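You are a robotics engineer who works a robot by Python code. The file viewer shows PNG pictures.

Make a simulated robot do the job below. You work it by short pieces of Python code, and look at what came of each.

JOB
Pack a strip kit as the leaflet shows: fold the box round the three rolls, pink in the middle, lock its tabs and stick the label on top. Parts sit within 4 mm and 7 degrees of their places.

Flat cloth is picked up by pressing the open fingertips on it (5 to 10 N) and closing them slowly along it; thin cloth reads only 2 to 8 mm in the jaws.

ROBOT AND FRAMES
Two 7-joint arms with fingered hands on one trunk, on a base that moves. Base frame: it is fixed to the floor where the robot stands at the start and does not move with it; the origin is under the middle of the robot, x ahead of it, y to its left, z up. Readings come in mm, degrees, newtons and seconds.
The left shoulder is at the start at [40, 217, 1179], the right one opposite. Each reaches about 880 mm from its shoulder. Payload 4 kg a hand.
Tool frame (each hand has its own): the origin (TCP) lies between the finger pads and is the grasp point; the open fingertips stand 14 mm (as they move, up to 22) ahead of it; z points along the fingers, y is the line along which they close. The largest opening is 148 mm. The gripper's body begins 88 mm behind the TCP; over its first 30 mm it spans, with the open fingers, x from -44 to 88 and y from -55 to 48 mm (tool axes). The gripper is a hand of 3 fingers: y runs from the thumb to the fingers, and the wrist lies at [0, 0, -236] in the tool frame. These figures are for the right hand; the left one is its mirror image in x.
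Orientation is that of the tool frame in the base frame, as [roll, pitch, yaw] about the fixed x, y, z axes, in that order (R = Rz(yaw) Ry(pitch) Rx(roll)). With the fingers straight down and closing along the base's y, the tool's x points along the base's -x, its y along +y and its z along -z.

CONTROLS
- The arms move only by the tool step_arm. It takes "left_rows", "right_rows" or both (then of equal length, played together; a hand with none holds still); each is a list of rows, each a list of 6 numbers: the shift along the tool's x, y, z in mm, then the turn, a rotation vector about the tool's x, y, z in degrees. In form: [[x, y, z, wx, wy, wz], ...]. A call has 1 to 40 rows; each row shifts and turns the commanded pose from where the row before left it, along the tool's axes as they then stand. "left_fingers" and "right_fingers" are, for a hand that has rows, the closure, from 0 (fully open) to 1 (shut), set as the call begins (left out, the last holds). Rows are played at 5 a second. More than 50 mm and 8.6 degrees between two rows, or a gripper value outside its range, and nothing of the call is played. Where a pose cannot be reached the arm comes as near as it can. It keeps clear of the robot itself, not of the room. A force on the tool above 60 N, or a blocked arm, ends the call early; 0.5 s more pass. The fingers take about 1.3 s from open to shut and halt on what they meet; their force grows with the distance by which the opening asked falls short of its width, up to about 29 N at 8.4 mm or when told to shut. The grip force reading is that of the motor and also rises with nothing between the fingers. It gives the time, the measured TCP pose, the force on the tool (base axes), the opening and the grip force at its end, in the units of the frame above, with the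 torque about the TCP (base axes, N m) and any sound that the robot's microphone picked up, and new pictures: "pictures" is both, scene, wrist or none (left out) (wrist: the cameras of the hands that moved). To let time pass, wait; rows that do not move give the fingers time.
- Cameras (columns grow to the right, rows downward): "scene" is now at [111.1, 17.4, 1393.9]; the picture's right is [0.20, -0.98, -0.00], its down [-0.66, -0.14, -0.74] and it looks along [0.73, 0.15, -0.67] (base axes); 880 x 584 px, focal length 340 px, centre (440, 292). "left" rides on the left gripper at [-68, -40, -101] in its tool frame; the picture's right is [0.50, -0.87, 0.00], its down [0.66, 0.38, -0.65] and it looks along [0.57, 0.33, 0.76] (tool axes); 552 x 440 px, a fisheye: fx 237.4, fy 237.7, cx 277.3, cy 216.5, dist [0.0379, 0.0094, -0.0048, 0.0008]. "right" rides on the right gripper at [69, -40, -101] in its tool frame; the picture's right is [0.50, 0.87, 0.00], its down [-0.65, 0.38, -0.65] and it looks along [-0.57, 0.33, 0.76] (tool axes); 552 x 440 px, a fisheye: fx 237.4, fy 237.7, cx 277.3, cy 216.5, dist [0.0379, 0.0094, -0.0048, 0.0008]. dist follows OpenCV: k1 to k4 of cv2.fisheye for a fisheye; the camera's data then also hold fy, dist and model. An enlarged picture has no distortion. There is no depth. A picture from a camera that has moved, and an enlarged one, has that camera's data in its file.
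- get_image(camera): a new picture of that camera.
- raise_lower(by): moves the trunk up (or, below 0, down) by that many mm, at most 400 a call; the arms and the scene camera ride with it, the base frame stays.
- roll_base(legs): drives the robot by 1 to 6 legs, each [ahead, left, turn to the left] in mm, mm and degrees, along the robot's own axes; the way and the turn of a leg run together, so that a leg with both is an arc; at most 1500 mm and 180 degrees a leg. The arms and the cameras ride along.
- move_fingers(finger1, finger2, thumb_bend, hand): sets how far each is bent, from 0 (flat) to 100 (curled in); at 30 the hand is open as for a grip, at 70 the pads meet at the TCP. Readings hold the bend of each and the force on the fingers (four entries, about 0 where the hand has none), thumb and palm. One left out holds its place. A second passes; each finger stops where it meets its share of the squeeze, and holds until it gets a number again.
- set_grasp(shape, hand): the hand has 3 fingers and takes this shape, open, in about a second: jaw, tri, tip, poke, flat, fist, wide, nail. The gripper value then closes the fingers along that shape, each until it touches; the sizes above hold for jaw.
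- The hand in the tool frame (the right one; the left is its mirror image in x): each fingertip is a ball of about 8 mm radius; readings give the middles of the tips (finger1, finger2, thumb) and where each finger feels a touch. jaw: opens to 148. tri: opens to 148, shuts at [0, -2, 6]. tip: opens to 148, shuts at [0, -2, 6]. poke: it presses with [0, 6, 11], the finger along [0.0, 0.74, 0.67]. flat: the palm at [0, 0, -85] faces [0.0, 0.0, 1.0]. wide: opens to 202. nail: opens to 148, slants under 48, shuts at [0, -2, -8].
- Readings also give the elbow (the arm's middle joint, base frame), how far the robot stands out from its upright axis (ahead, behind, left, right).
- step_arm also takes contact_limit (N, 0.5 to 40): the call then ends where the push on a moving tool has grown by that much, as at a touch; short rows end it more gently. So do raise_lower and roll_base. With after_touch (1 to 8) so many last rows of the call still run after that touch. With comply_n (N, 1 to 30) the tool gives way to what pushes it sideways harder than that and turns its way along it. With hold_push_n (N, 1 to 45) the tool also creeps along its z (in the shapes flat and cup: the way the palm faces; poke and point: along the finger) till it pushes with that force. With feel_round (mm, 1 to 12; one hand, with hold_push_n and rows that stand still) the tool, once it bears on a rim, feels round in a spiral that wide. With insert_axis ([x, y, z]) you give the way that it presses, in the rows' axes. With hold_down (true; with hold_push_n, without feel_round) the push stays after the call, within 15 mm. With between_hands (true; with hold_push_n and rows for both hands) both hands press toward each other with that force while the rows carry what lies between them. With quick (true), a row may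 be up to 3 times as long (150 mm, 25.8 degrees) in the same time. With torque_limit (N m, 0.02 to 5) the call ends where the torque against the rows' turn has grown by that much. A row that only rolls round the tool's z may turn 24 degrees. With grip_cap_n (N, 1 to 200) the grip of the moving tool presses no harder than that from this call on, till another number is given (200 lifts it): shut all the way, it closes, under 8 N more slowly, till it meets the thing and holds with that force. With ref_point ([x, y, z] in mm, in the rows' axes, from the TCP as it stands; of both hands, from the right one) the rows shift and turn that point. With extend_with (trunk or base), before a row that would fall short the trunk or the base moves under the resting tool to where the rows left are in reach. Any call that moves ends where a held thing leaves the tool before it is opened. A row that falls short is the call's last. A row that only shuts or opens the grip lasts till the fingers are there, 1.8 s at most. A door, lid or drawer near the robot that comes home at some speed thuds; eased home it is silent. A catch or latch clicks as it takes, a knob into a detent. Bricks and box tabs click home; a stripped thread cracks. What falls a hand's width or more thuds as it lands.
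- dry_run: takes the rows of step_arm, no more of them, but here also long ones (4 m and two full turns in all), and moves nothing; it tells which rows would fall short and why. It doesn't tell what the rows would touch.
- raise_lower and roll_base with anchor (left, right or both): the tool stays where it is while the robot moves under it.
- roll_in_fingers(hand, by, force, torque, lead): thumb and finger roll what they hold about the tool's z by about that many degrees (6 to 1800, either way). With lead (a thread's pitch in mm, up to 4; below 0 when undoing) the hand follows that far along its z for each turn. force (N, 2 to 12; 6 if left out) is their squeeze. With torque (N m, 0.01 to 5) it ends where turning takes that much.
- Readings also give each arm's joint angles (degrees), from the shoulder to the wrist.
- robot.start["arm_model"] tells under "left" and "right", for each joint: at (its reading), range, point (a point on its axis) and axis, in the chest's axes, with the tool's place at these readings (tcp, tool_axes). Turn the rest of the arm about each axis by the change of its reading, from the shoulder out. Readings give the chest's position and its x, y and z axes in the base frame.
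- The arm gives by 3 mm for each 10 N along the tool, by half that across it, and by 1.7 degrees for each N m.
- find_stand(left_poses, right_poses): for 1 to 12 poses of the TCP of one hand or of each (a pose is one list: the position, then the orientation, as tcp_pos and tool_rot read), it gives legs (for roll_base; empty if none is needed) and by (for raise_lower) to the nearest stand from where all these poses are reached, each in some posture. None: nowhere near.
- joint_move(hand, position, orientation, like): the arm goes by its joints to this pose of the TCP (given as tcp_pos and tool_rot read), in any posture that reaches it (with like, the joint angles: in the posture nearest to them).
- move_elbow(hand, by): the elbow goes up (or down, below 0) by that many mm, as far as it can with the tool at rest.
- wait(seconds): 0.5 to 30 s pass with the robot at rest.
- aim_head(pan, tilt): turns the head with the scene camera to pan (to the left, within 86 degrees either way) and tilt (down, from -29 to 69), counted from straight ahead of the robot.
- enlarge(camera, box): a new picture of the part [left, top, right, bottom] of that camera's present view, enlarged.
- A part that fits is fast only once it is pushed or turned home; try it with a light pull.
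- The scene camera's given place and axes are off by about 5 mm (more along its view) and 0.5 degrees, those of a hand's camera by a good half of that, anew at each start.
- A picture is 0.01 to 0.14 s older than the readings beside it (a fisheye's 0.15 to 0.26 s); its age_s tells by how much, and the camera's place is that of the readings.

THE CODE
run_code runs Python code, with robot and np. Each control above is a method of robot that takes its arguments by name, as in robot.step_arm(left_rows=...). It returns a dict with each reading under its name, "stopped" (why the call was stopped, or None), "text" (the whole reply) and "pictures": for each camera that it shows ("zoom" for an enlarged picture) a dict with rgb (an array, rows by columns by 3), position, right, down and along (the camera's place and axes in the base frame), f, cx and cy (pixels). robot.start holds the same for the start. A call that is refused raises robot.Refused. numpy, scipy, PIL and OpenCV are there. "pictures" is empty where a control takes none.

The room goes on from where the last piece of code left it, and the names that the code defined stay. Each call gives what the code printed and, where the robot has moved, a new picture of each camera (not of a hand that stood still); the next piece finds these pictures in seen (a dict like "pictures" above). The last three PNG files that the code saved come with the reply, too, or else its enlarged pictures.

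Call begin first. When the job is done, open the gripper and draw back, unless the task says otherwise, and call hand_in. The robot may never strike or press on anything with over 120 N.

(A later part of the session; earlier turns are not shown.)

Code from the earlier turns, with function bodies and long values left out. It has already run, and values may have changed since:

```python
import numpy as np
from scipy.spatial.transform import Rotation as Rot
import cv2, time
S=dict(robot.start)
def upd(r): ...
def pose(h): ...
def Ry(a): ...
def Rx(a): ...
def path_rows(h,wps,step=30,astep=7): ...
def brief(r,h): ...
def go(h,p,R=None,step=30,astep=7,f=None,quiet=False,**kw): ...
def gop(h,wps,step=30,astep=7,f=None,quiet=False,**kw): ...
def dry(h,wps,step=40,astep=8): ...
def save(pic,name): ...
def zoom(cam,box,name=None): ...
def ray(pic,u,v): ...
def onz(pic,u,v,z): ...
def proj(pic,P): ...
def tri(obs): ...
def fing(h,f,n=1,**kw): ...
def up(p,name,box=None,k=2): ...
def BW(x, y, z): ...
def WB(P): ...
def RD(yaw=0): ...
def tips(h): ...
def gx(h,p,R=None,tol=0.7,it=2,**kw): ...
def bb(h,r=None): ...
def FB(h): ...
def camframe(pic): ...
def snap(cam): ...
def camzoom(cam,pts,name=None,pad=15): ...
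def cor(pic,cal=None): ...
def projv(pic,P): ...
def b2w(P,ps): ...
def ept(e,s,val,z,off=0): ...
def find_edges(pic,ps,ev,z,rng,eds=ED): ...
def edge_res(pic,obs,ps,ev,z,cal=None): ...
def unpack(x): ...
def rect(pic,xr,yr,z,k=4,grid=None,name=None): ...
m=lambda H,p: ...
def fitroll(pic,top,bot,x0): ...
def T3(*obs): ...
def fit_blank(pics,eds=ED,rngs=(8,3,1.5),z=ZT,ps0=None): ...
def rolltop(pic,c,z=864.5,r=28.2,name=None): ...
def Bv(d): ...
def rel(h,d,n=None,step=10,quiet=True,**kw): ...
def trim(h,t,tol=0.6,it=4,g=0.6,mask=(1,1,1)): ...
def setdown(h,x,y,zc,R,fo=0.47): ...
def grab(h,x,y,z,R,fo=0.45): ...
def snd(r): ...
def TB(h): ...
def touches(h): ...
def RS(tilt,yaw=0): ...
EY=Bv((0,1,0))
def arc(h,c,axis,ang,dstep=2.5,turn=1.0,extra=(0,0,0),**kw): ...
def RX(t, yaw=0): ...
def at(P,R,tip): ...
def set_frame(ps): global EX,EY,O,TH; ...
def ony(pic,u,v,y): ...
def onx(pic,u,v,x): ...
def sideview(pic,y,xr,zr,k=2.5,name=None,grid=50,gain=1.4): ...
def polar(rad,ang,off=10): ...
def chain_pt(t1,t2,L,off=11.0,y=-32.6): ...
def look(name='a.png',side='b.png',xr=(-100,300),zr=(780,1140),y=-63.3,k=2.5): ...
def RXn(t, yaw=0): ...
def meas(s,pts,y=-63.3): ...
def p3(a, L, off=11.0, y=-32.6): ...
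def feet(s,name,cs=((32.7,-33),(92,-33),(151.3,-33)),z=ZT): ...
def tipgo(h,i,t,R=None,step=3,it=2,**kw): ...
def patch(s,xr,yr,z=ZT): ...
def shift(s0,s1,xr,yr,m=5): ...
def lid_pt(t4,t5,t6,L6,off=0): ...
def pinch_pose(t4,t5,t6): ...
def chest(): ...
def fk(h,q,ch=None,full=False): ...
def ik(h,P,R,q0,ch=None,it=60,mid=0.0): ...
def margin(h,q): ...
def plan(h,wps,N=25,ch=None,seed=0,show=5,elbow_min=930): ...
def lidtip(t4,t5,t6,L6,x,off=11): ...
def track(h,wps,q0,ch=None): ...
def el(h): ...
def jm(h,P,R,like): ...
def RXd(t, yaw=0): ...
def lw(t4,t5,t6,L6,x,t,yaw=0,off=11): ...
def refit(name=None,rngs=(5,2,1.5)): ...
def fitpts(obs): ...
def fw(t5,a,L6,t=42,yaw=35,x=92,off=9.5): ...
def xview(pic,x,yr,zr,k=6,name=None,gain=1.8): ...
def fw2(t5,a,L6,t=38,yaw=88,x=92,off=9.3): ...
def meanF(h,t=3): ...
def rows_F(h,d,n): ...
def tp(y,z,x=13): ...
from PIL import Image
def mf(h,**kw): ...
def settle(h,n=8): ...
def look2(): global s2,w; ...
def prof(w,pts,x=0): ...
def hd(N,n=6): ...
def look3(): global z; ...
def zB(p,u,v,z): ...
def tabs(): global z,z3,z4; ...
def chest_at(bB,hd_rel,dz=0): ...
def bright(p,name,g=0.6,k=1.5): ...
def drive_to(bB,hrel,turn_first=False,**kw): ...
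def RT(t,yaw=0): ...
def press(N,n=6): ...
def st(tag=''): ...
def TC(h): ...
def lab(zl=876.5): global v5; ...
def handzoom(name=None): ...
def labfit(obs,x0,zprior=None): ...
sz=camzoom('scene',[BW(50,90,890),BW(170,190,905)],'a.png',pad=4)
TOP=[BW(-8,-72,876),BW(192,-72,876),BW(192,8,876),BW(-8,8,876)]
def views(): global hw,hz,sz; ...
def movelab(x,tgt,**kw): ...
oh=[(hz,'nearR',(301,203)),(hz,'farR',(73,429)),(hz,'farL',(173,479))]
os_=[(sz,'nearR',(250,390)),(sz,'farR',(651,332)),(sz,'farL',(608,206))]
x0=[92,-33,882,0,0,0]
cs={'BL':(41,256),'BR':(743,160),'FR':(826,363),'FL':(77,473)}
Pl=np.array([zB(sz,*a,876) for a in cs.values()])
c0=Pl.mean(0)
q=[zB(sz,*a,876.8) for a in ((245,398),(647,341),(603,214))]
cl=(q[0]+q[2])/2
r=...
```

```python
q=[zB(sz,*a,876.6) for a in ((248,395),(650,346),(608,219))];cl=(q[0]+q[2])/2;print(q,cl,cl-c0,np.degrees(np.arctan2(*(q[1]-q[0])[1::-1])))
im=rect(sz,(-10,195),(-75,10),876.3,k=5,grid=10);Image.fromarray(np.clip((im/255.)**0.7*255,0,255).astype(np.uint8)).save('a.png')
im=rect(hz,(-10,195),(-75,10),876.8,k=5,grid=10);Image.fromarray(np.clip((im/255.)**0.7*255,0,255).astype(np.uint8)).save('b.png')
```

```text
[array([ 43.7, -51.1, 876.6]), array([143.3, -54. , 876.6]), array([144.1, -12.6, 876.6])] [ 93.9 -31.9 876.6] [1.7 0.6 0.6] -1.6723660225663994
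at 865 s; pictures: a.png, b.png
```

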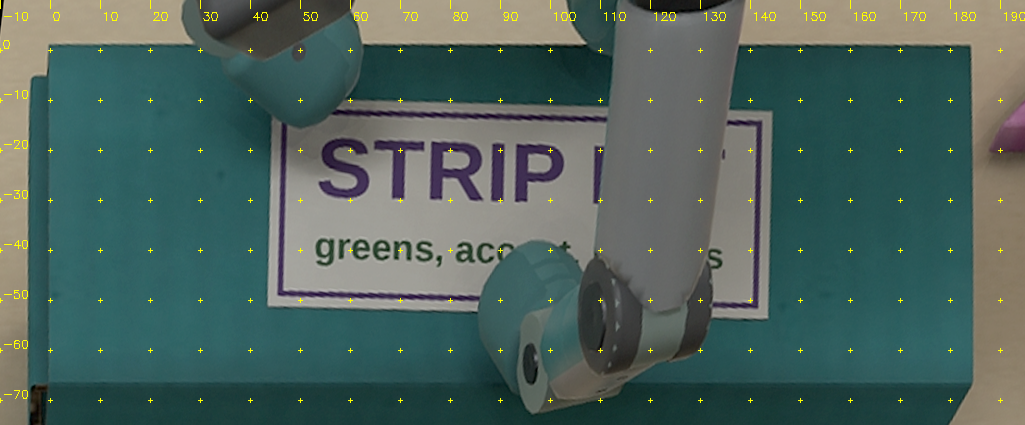

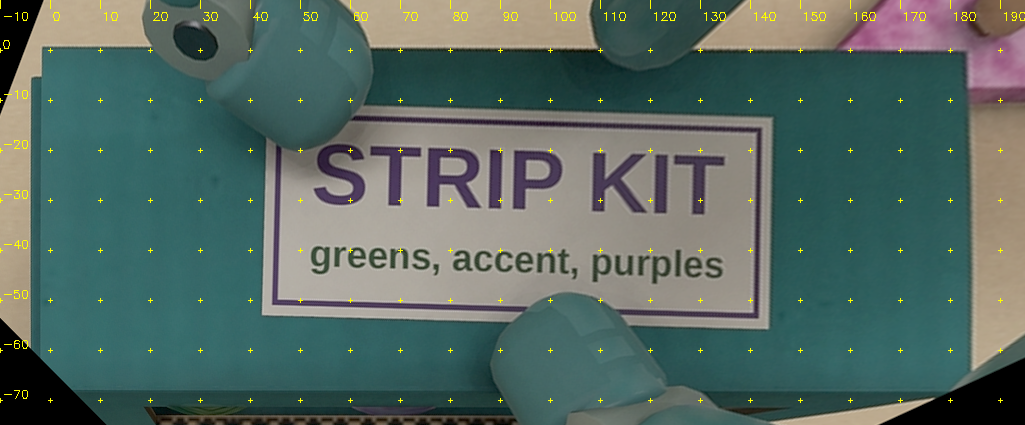

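```python
Rn=Rot.from_rotvec(EY*np.radians(6)).as_matrix()@RD(0)
r=rel('right',(0,0,15),n=2)
r=fing('right',0.69,n=2)
NT=np.array([0,-25.5,1.0])
P1,_=at((149.5,-21,895),Rn,NT)
dry('right',[(P1,Rn)])
r=go('right',P1,Rn,step=10,astep=6,quiet=True);bb('right',r)
P2,_=at((149.5,-21,882),Rn,NT)
r=gx('right',P2,Rn);print(TB('right'))
r=rel('right',(0,0,-8),n=10,contact_limit=2.5);bb('right',r);st();print(TC('right'),TB('right'))
def views2(z1=876.3,z2=876.8):
    global sz,hz
    sz=camzoom('scene',TOP,None,pad=2);hz=camzoom('right',[BW(35,-70,876),BW(190,-70,876),BW(190,5,876),BW(35,5,876)],None,pad=4)
    a=rect(sz,(-10,195),(-75,10),z1,k=5,grid=10);b=rect(hz,(-10,195),(-75,10),z2,k=5,grid=10)
    Image.fromarray(np.clip((np.vstack([a,b])/255.)**0.7*255,0,255).astype(np.uint8)).save('a.png')
views2()
```

```text
every row is in reach
right fingertips at the last pose, as now bent (base frame): [[610.0, -147.0, 909.0], [657.0, -128.0, 909.0], [650.0, -180.0, 903.0]]
right B [125.2 -20.4 898.1] rpyB [ 174.    -0.1 -179.8] F [ 0.  -0.2  1.1] w 48.0 gf 0.0 ff [0.0, 0.0, 0.0, 0.0]  
right B [123.5 -20.7 886.7] rpyB [173.8   0.4 179.6] F [-0.4 -0.3 -0.4] w 48.0 gf 0.0 ff [0.1, 0.0, 0.0, 0.0]  
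[[108.2 -47.8 896.5]
 [108.3   6.8 896.5]
 [155.5 -21.1 891.6]]
right B [123.2 -19.7 879.2] rpyB [173.8   0.4 179.6] F [0.9 0.1 0.6] w 48.0 gf 0.1 ff [0.0, 0.0, 0.1, 0.1]  
 [123.2 -19.7 879.2] w 48.0 F [0.9 0.1 0.6] ff [0.0, 0.0, 0.1, 0.1, 1.2]
    tips [[27.2, 16.1, -8.3], [-27.4, 16.3, -7.9], [0.2, -31.3, -8.3]] touch [None, None, [-0.7, -31.8, -0.1]]
[None, None, [154.8, -19.2, 875.9]] [[107.9 -46.9 889. ]
 [108.    7.7 889. ]
 [155.2 -20.1 884.1]]
at 874 s; pictures: scene, right, a.png
```

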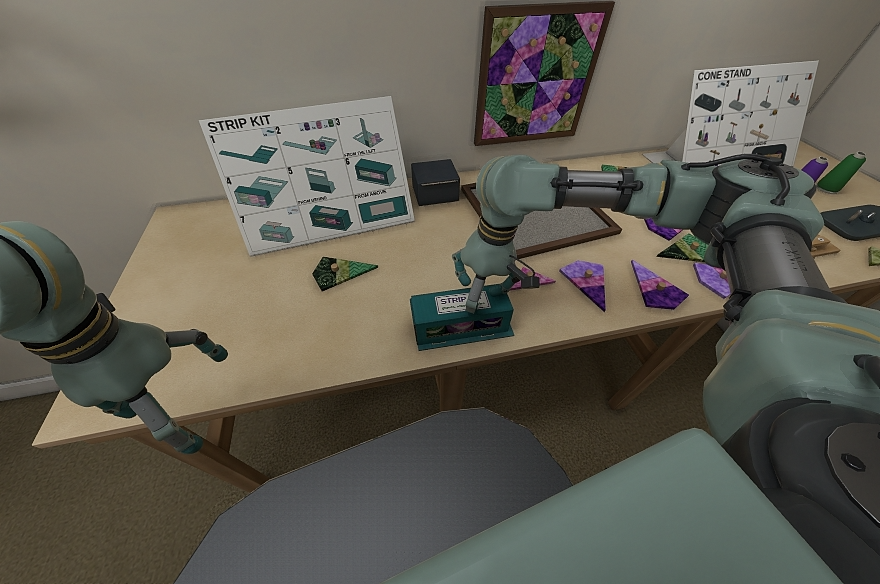

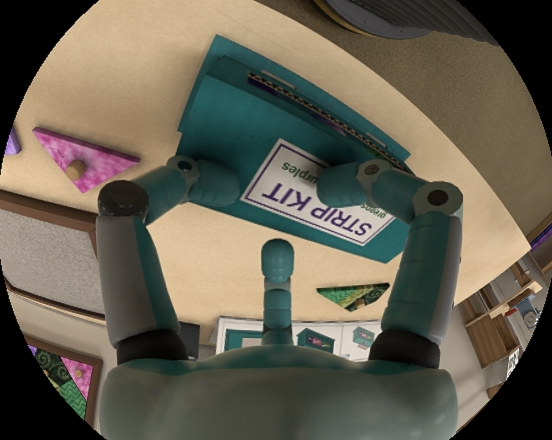

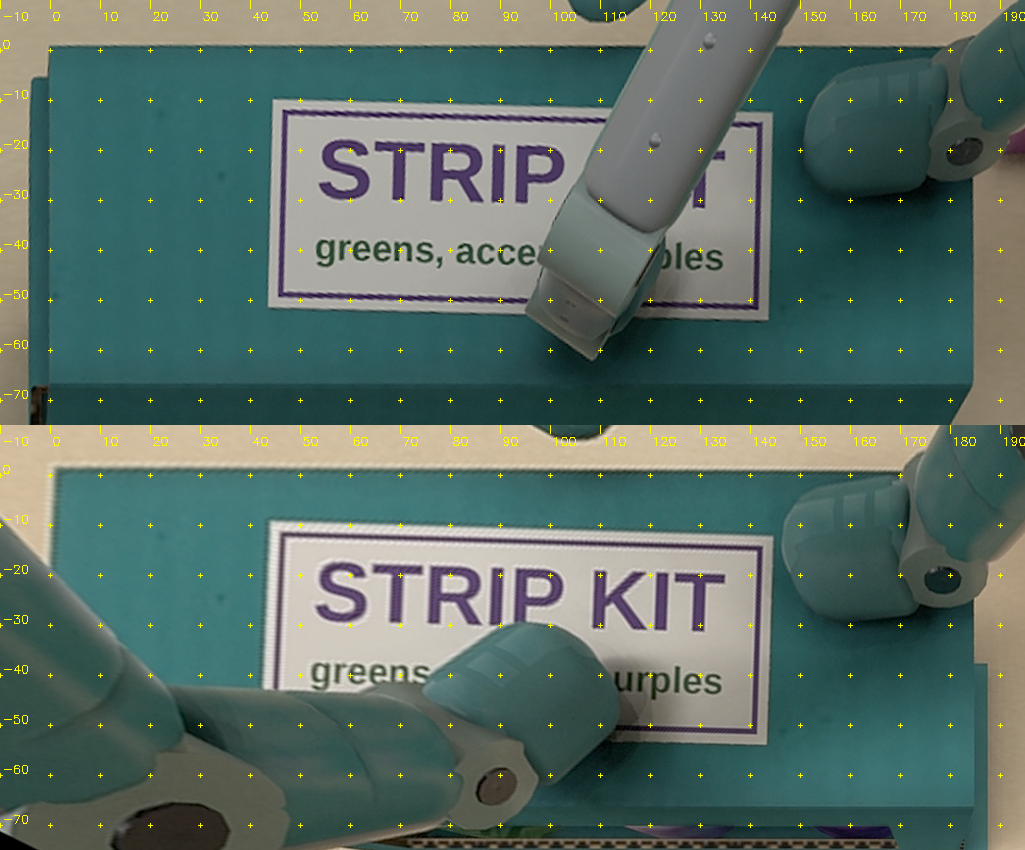

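```python
def edge1(prof,xs,sign):
    g=np.gradient(cv2.GaussianBlur(prof.astype(np.float32)[None],(0,0),1.2)[0])*sign
    i=int(np.argmax(g));sl=slice(max(0,i-3),i+4);w_=np.clip(g[sl],0,None);return (xs[sl]*w_).sum()/w_.sum()
def meas(verbose=True):
    global sz
    sz=camzoom('scene',TOP,None,pad=2);k=5
    im=rect(sz,(-10,195),(-75,10),876.3,k=k).astype(float);Rd=im[...,0]
    xs=-10+np.arange(im.shape[1])/k;ys=10-np.arange(im.shape[0])/k
    def ex(y0,y1,x0,x1,s,ch=Rd):
        my=(ys>=y0)&(ys<=y1);mx=(xs>=x0)&(xs<=x1);return edge1(ch[my][:,mx].mean(0),xs[mx],s)
    def ey(x0,x1,y0,y1,s,ch=Rd):
        my=(ys>=y0)&(ys<=y1);mx=(xs>=x0)&(xs<=x1);return edge1(ch[my][:,mx].mean(1),ys[my],s)
    lidR=ex(-62,-50,180,190,1);lidB=ey(10,40,-3,6,-1)
    Rc=np.minimum(Rd,np.percentile(Rd[(ys>-40)&(ys<-20)][:,(xs>20)&(xs<35)],50)+45)
    def first(p,c):
        lo=np.median(p[:8]);hi=p.max();i=np.argmax(p>(lo+hi)/2);return c[i-1]+(c[i]-c[i-1])*((lo+hi)/2-p[i-1])/(p[i]-p[i-1])
    def lx(y): my=abs(ys-y)<2;mx=(xs>34)&(xs<48);return first(Rd[my][:,mx].mean(0),xs[mx])
    def ty(x): mx=abs(xs-x)<2;my=(ys<-4)&(ys>-17);return first(Rd[my][:,mx].mean(1),ys[my])
    xl=lx(-32);y1,y2=ty(50),ty(85);ang=np.degrees(np.arctan2(y2-y1,35))
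    cx=xl+50.1-(lidR-92.3);cy=y1+np.tan(np.radians(ang))*(xl+50-50)-20.8-(lidB-33.7)
    if verbose: print('label off x %.1f y %.1f ang %.1f | lidR %.1f lidB %.1f'%(cx,cy,ang,lidR,lidB))
    return cx,cy,ang
meas()
r=rel('right',(0,0,7),n=2);r=fing('right',0.63,n=3)
r=rel('right',(0,0,-6),n=8,contact_limit=2.5);r=press(2,4);st();print(TC('right'),TB('right'))
meas()
```

```text
label off x 1.7 y 0.7 ang -1.5 | lidR 184.6 lidB 1.0
 [124.8 -21.7 885.4] w 54.0 F [-0.1  0.4  1.7] ff [0.0, 0.1, 0.0, 0.0, 1.3]
    tips [[29.6, 17.7, -5.5], [-29.9, 18.1, -3.1], [0.8, -33.8, -3.3]] touch [None, None, [5.1, -32.1, 5.7]]
[None, None, [156.0, -26.8, 876.2]] [[107.7 -51.3 892.6]
 [107.2   8.2 890.7]
 [158.7 -22.6 885. ]]
label off x 1.7 y 0.7 ang -1.5 | lidR 184.6 lidB 1.2
at 879 s; pictures: scene, right, 1122_zoom.png, 1128_zoom.png
```

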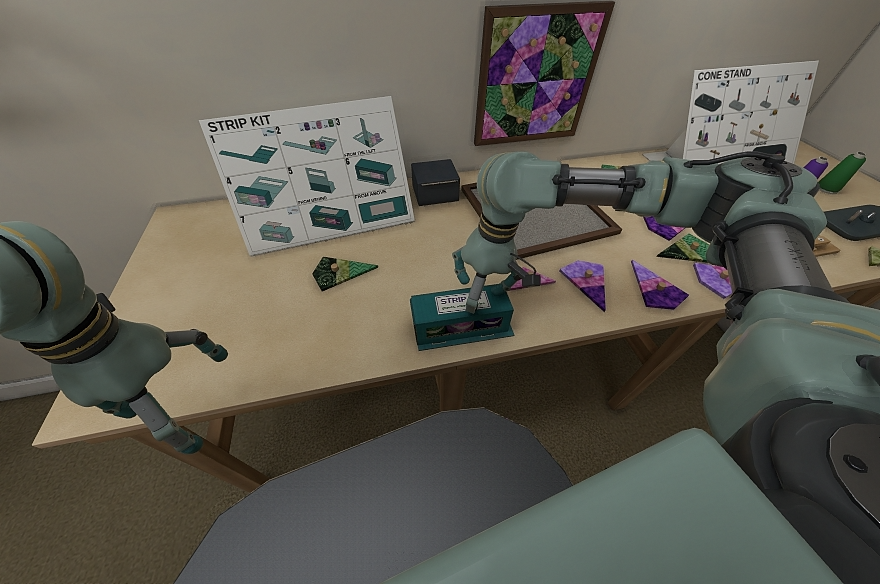

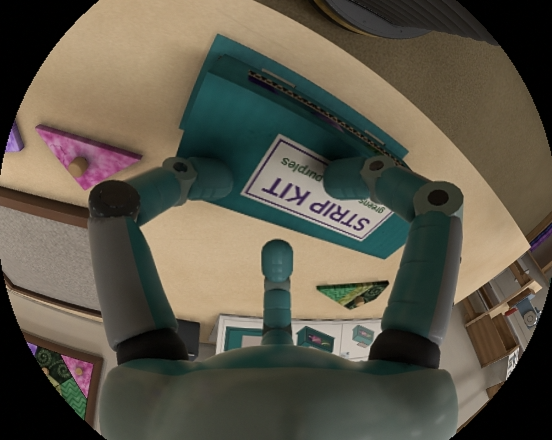

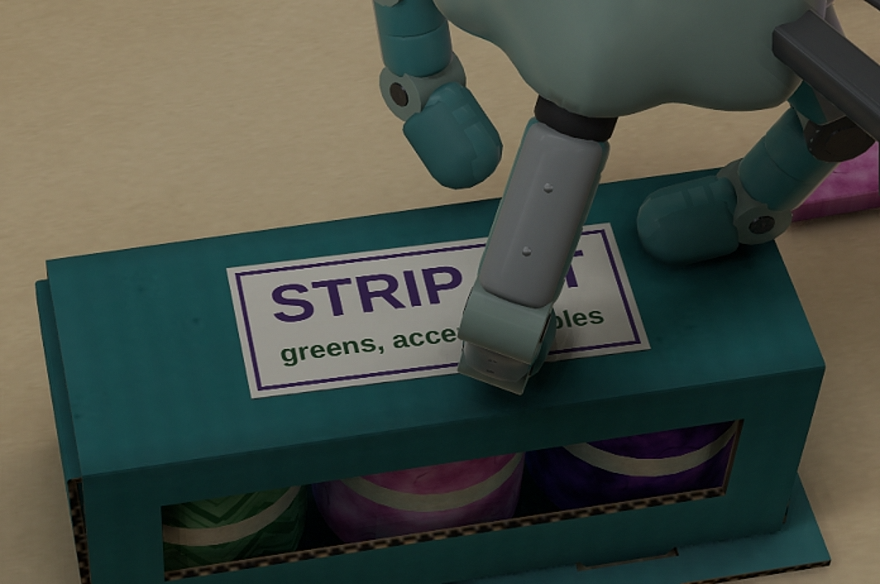

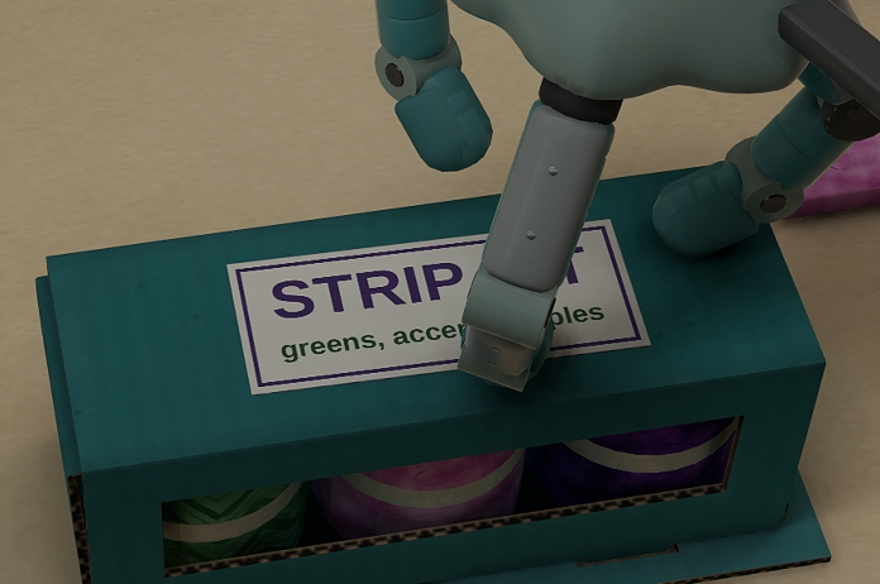

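```python
def slide(d,n=2):
    p,R=pose('right');v=R.T@Bv(d)/n
    return upd(robot.step_arm(right_rows=[[*map(float,v),0,0,0]]*n,hold_push_n=2,insert_axis=[float(t) for t in R.T@[0,0,-1]]))
r=slide((-7,2.5,0),6);print(TB('right')[2],FB('right'));m=meas()
for i in range(9):
    r=slide((-0.9,0,0));print(TB('right')[2],FB('right'),S['right_finger forces'][4],snd(r));m=meas()
    if m[0]<0.7 or TB('right')[2][0]<143.5 or abs(FB('right')[0])>3: break
views2()
```

```text
[152.2 -17.3 884.5] [ 0.6 -0.8  0.9]
label off x 1.8 y 0.7 ang -1.5 | lidR 184.6 lidB 1.2
[152.3 -18.2 884.6] [0.5 0.5 2.3] 2.1 
label off x 1.7 y 0.7 ang -1.5 | lidR 184.5 lidB 1.1
[151.8 -17.9 885.2] [ 0.1 -0.6  0.9] 1.0 
label off x 1.7 y 0.7 ang -1.5 | lidR 184.5 lidB 1.1
[149.3 -18.2 884.8] [0.2 0.3 3.3] 2.7 
label off x 1.7 y 0.7 ang -1.5 | lidR 184.6 lidB 1.2
[150.2 -18.7 886.2] [-0.4 -0.9  1.7] 2.3 
label off x 1.7 y 0.7 ang -1.5 | lidR 184.5 lidB 1.3
[149.9 -18.7 885.9] [0.4 0.1 0.9] 0.9 
label off x 1.7 y 0.7 ang -1.5 | lidR 184.5 lidB 1.2
[148.8 -19.  886.6] [-0.   0.8 -0.2] 0.9 
label off x 1.7 y 0.7 ang -1.5 | lidR 184.6 lidB 1.2
[146.9 -18.  884.7] [0.7 0.2 3.1] 2.5 
label off x 1.7 y 0.7 ang -1.5 | lidR 184.5 lidB 1.2
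[147.2 -17.6 884.3] [ 1.2 -1.   1.6] 2.5 
label off x 1.8 y 0.7 ang -1.5 | lidR 184.5 lidB 1.3
[144.7 -15.8 884.2] [ 0.5 -0.1  0.9] 1.4 
label off x 1.3 y 0.7 ang -1.3 | lidR 184.6 lidB 1.2
at 888 s; pictures: scene, right, a.png
```

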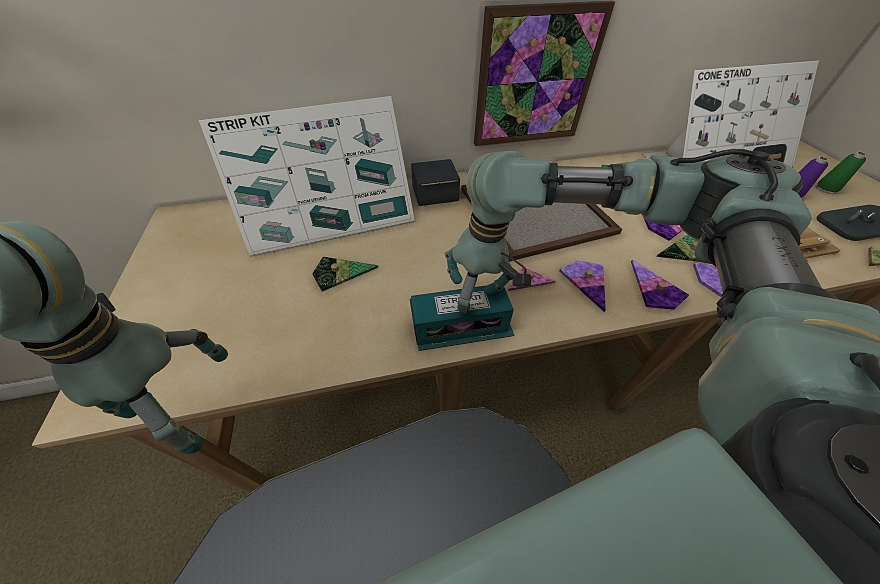

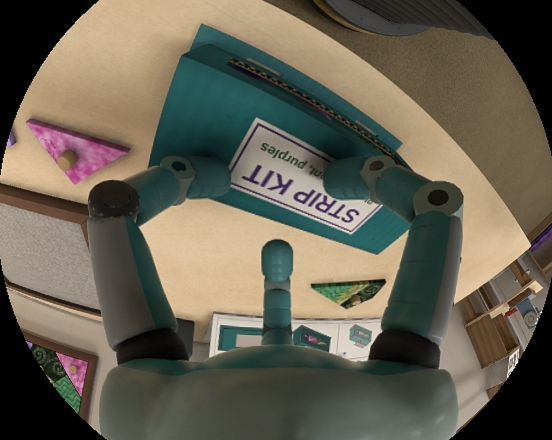

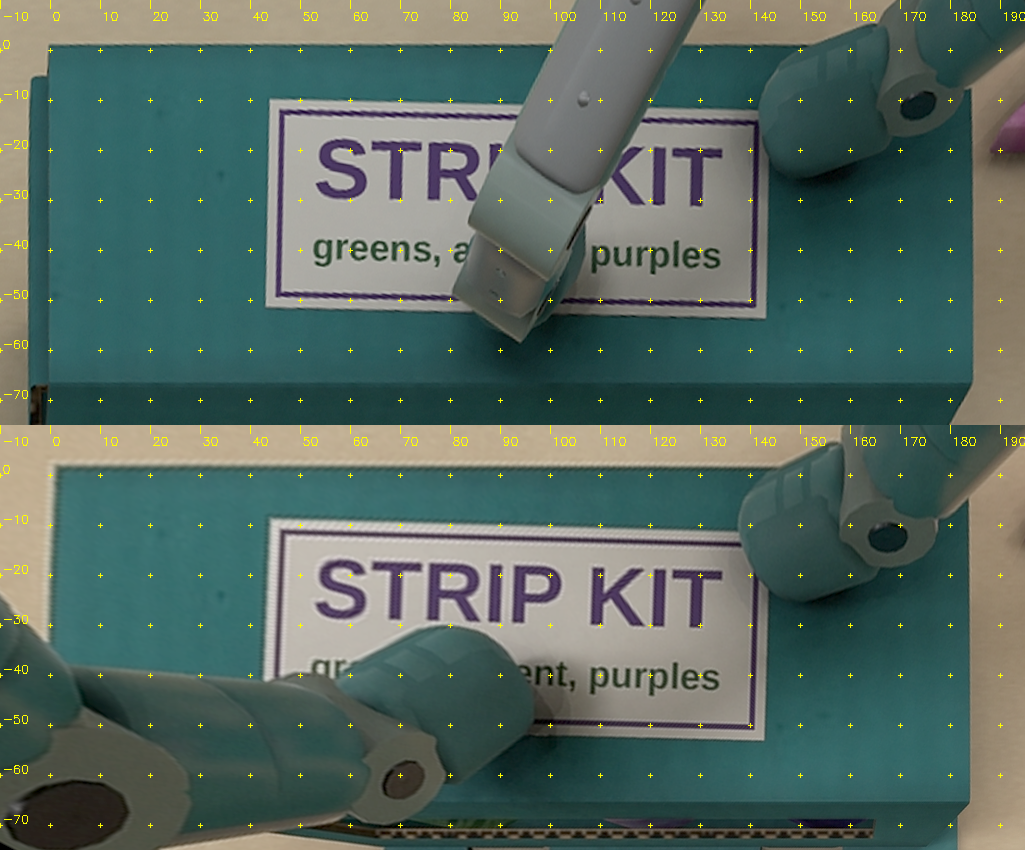

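```python
for i in range(4):
    r=slide((-0.7,0,0));print(TB('right')[2],FB('right'),S['right_finger forces'][4],snd(r));m=meas()
    if m[0]<0.7: break
r=rel('right',(5,0,0),n=3);r=rel('right',(0,0,15),n=3);bb('right',r);m=meas()
views2()
```

```text
[144.8 -18.3 884.9] [ 0.5 -0.5  2.1] 2.1 
label off x 0.5 y 0.7 ang -1.0 | lidR 184.6 lidB 1.1
right B [115.6 -18.6 898.5] rpyB [173.6   0.4 179.7] F [ 0.4  0.5 -0.3] w 54.5 gf 0.0 ff [0.1, 0.1, 0.0, 0.0]  
label off x 0.5 y 0.7 ang -1.1 | lidR 184.5 lidB 1.2
at 890 s; pictures: scene, right, a.png
```

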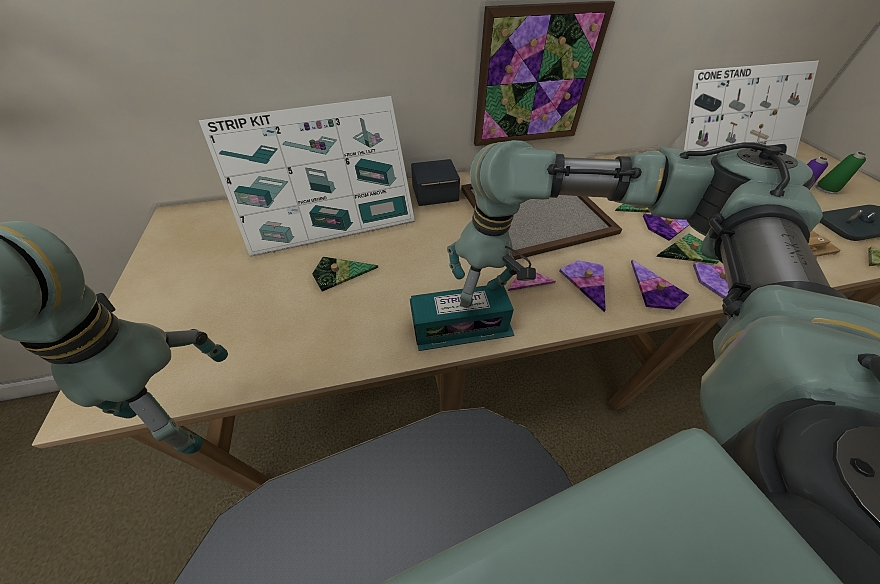

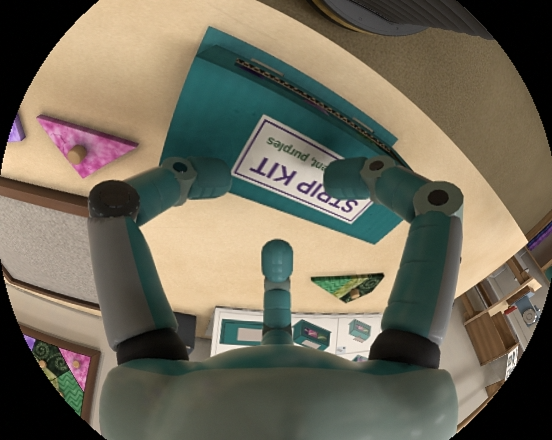

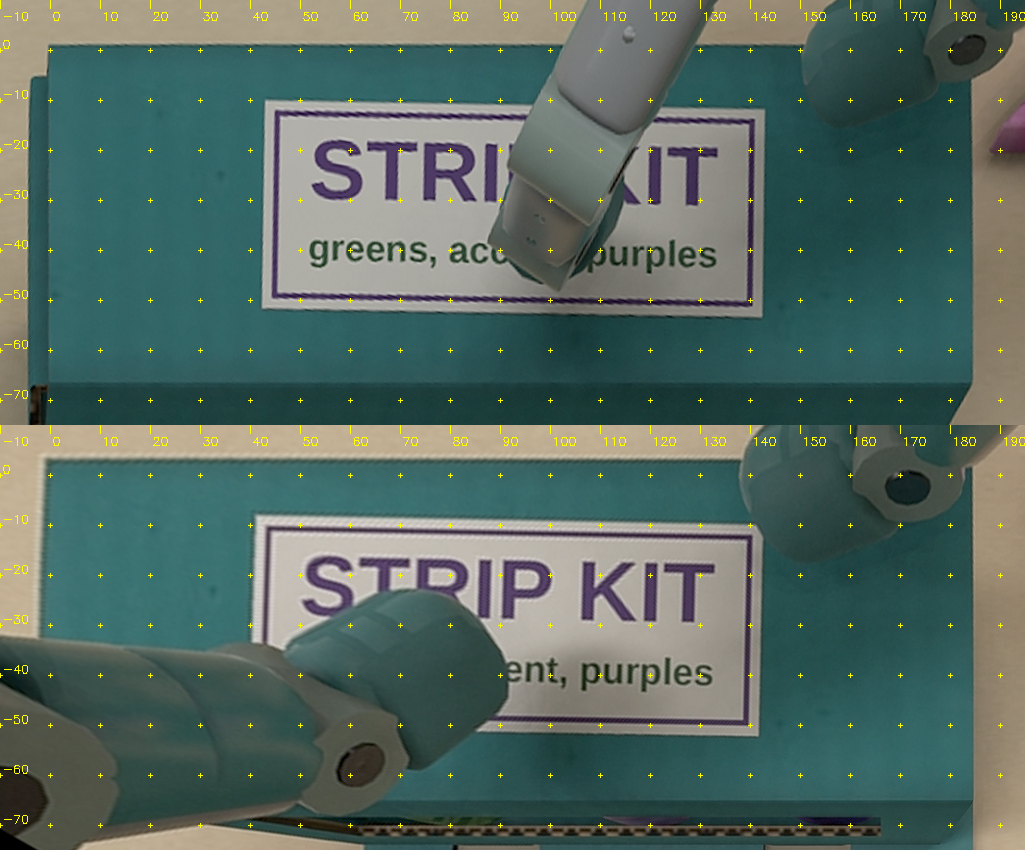

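```python
NT=np.array([0,-32,5.0])
P1,_=at((92,-32,888),Rn,NT)
r=gx('right',P1,Rn,step=10);print(TB('right'))
r=rel('right',(0,0,-14),n=12,contact_limit=2.5);bb('right',r)
def pressz(N,n=6):
    p,R=pose('right');r=upd(robot.step_arm(right_rows=[[0]*6]*n,hold_push_n=N,insert_axis=[float(t) for t in R.T@[0,0,-1]]));bb('right',r);return r
r=pressz(8,18);print(TC('right'))
r=rel('right',(0,0,8),n=4);bb('right',r)
r=rel('right',(55,0,5),step=12);m=meas();views2()
```

```text
right B [ 61.  -31.3 895.8] rpyB [174.2   0.2 179.6] F [-0.8  0.5  0.3] w 54.5 gf 0.0 ff [0.0, 0.0, 0.0, 0.0]  
[[ 43.7 -60.8 903. ]
 [ 43.5  -1.3 900.8]
 [ 96.3 -31.1 896.9]]
right B [ 61.1 -31.3 886.3] rpyB [174.3   0.2 179.6] F [1.2 0.2 0.5] w 54.5 gf 0.0 ff [0.0, 0.0, 0.0, 0.0] STOP stopped in row 12 (right hand): the force on the tool changed by as much as was asked; the commanded pose now lies on the row's line, as far along as the tool got 
right B [ 61.9 -31.5 881.7] rpyB [174.5   0.2 179.6] F [ 2.5 -0.3  6.8] w 53.7 gf 0.2 ff [0.1, 0.0, 0.0, 0.0]  
[None, None, [92.7, -31.7, 876.1]]
right B [ 61.1 -29.5 887.6] rpyB [174.2   0.2 179.6] F [-0.1 -1.  -0.6] w 53.8 gf 0.1 ff [0.1, 0.0, 0.0, 0.1]  
label off x 0.8 y 0.5 ang -1.1 | lidR 183.9 lidB 0.0
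at 903 s; pictures: scene, right, a.png
```

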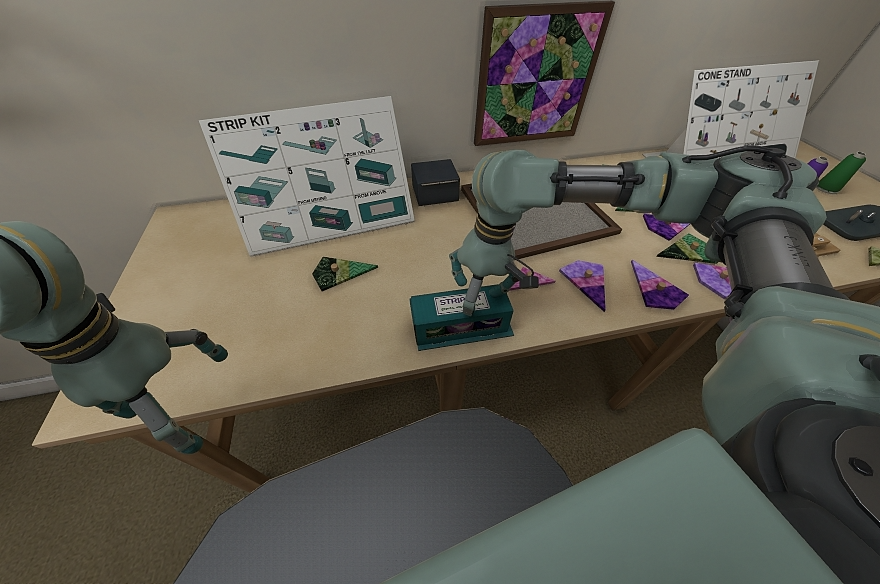

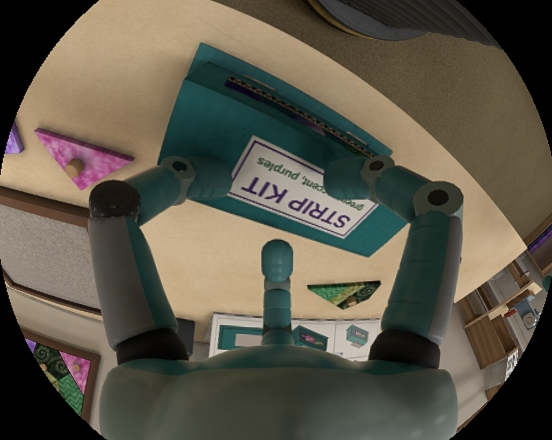

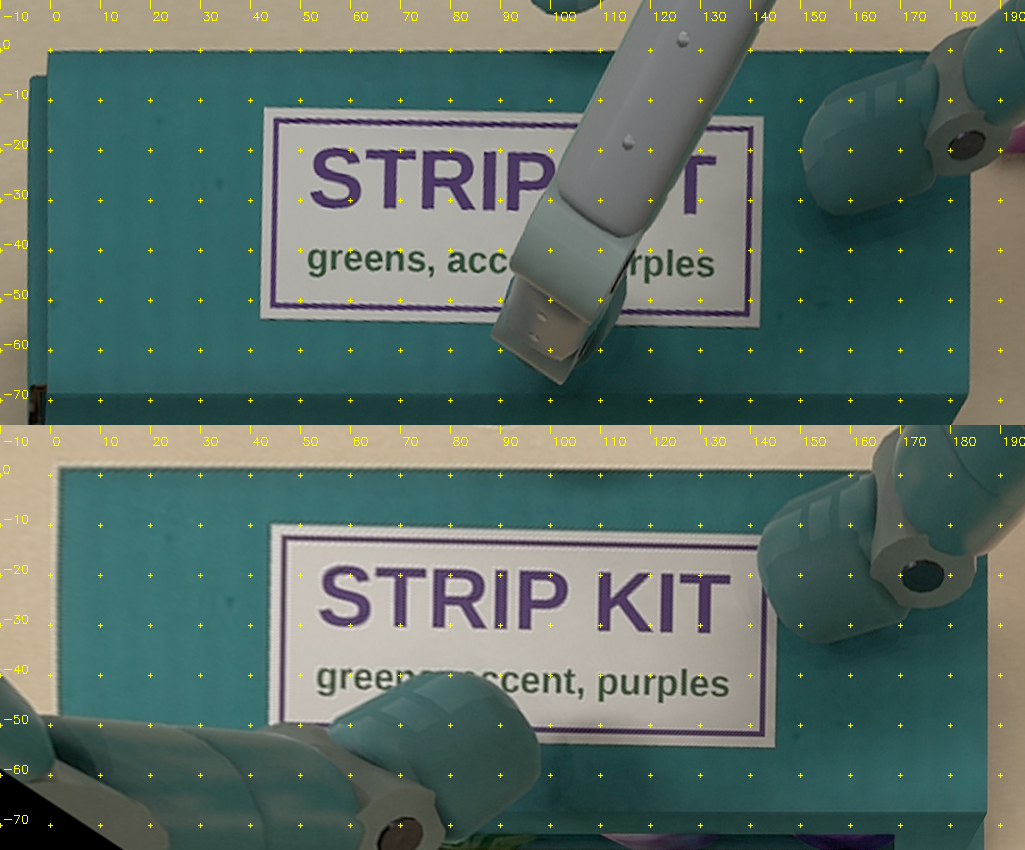

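```python
r=go('right',BW(215,-20,930),Rn,step=15,quiet=True);bb('right',r)
s3=camzoom('scene',[BW(-10,-85,800),BW(200,-85,800),BW(200,5,880),BW(-10,5,880)],None,pad=2);bright(s3,'a.png',k=1.5)
rr=camzoom('right',[BW(184,-80,800),BW(196,5,800),BW(184,5,878),BW(184,-70,878)],None,pad=6);bright(rr,'b.png',k=1.8)
```

```text
right B [213.2 -20.4 929.3] rpyB [ 174.     0.1 -179.9] F [-0.2  0.9 -0.1] w 53.8 gf 0.0 ff [0.1, 0.1, 0.0, 0.1]
at 906 s; pictures: scene, right, a.png, b.png
```

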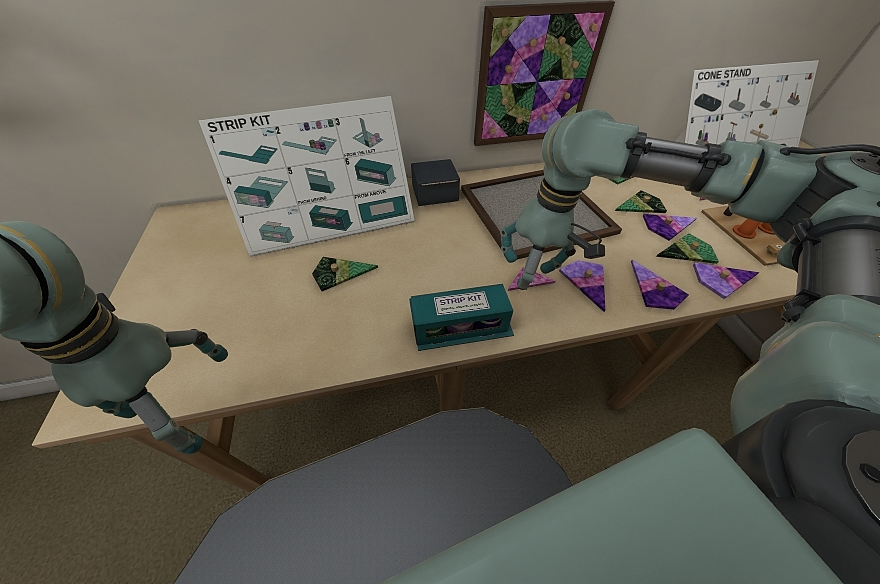

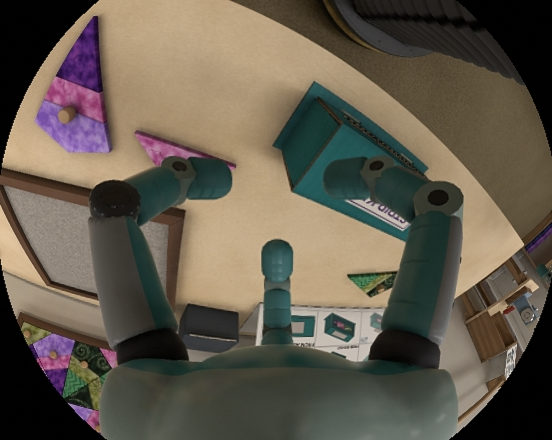

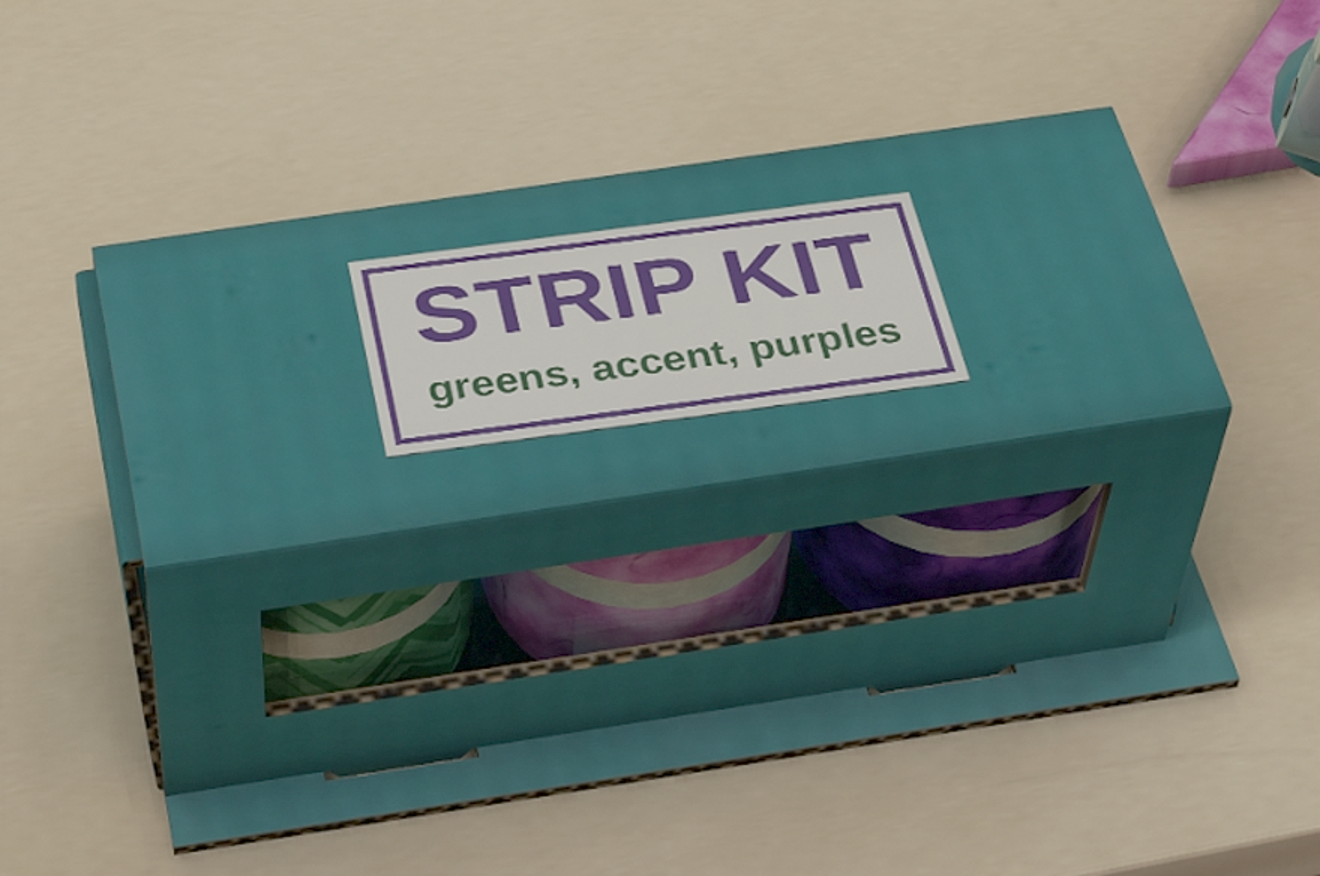

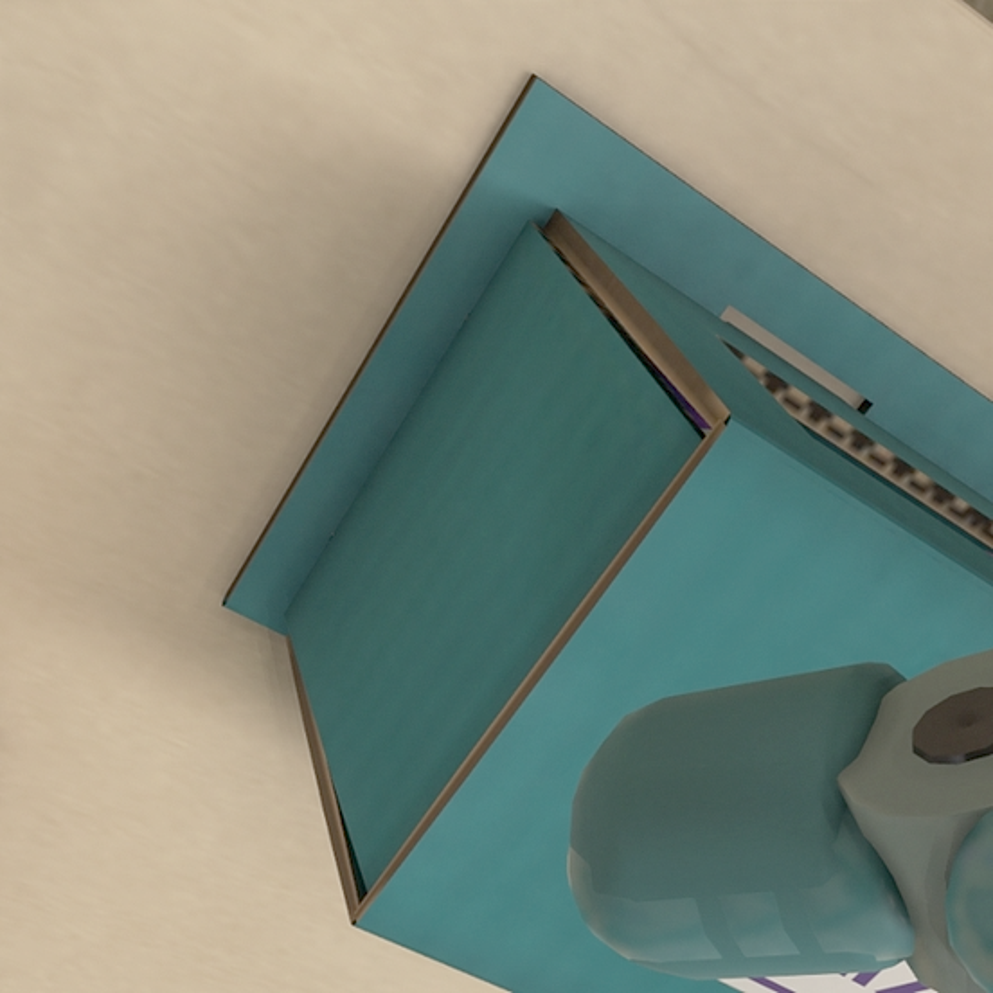

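```python
for x in (126,58):
    P1,_=at((x,-33,888),Rn,NT)
    r=gx('right',P1,Rn,step=12)
    r=rel('right',(0,0,-14),n=12,contact_limit=3);bb('right',r)
    r=pressz(7,12);print(TC('right'),S['right_finger forces'])
    r=rel('right',(0,0,12),n=4);bb('right',r)
P1,_=at((154,-28,888),Rn,NT)
r=gx('right',P1,Rn,step=12);m=meas();views2()
```

```text
right B [ 95.  -33.2 896.4] rpyB [ 174.1    0.1 -179.9] F [-0.1 -0.3  0.3] w 53.8 gf 0.1 ff [0.1, 0.0, 0.0, 0.0]  
right B [ 95.5 -33.2 884.2] rpyB [ 174.3    0.1 -179.9] F [1.1 0.4 2.7] w 54.1 gf 0.1 ff [0.0, 0.1, 0.0, 0.0] STOP stopped in row 12 (right hand): the force on the tool changed by as much as was asked; the commanded pose now lies on the row's line, as far along as the tool got 
right B [ 96.3 -32.9 882.4] rpyB [ 174.     0.1 -179.9] F [ 1.3 -0.3  3.1] w 53.3 gf 0.0 ff [0.0, 0.1, 0.0, 0.0]  
[None, None, [125.8, -30.5, 877.4]] [0.0, 0.1, 0.0, 0.0, 3.3, 0.0]
right B [ 96.6 -34.8 893.5] rpyB [ 174.     0.  -179.9] F [-0.2  0.2  0.2] w 53.3 gf 0.0 ff [0.1, 0.0, 0.1, 0.0]  
right B [ 26.4 -34.4 896.6] rpyB [ 174.1   -0.1 -179.8] F [0.5 0.4 0.8] w 53.3 gf 0.0 ff [0.0, 0.0, 0.1, 0.0]  
right B [ 26.7 -33.6 883.3] rpyB [ 174.3   -0.2 -180. ] F [-1.5  0.3  2.5] w 53.8 gf 0.0 ff [0.1, 0.0, 0.0, 0.0] STOP stopped in row 12 (right hand): the force on the tool changed by as much as was asked; the commanded pose now lies on the row's line, as far along as the tool got 
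right B [ 27.5 -32.8 881.1] rpyB [ 174.4    0.  -180. ] F [1.8 0.2 6. ] w 53.2 gf 0.1 ff [0.0, 0.0, 0.0, 0.0]  
[None, None, [58.7, -31.0, 876.7]] [0.0, 0.0, 0.0, 0.0, 5.8, 0.0]
right B [ 27.3 -33.  890.7] rpyB [ 174.2    0.  -180. ] F [-0.1 -0.1  0.1] w 53.9 gf 0.1 ff [0.0, 0.0, 0.0, 0.0]  
right B [121.9 -27.5 895.7] rpyB [ 174.2    0.  -180. ] F [ 0.3  0.1 -0.2] w 53.9 gf 0.1 ff [0.1, 0.1, 0.0, 0.0]  
label off x 0.8 y 0.5 ang -1.1 | lidR 183.7 lidB 0.1
at 930 s; pictures: scene, right, a.png
```

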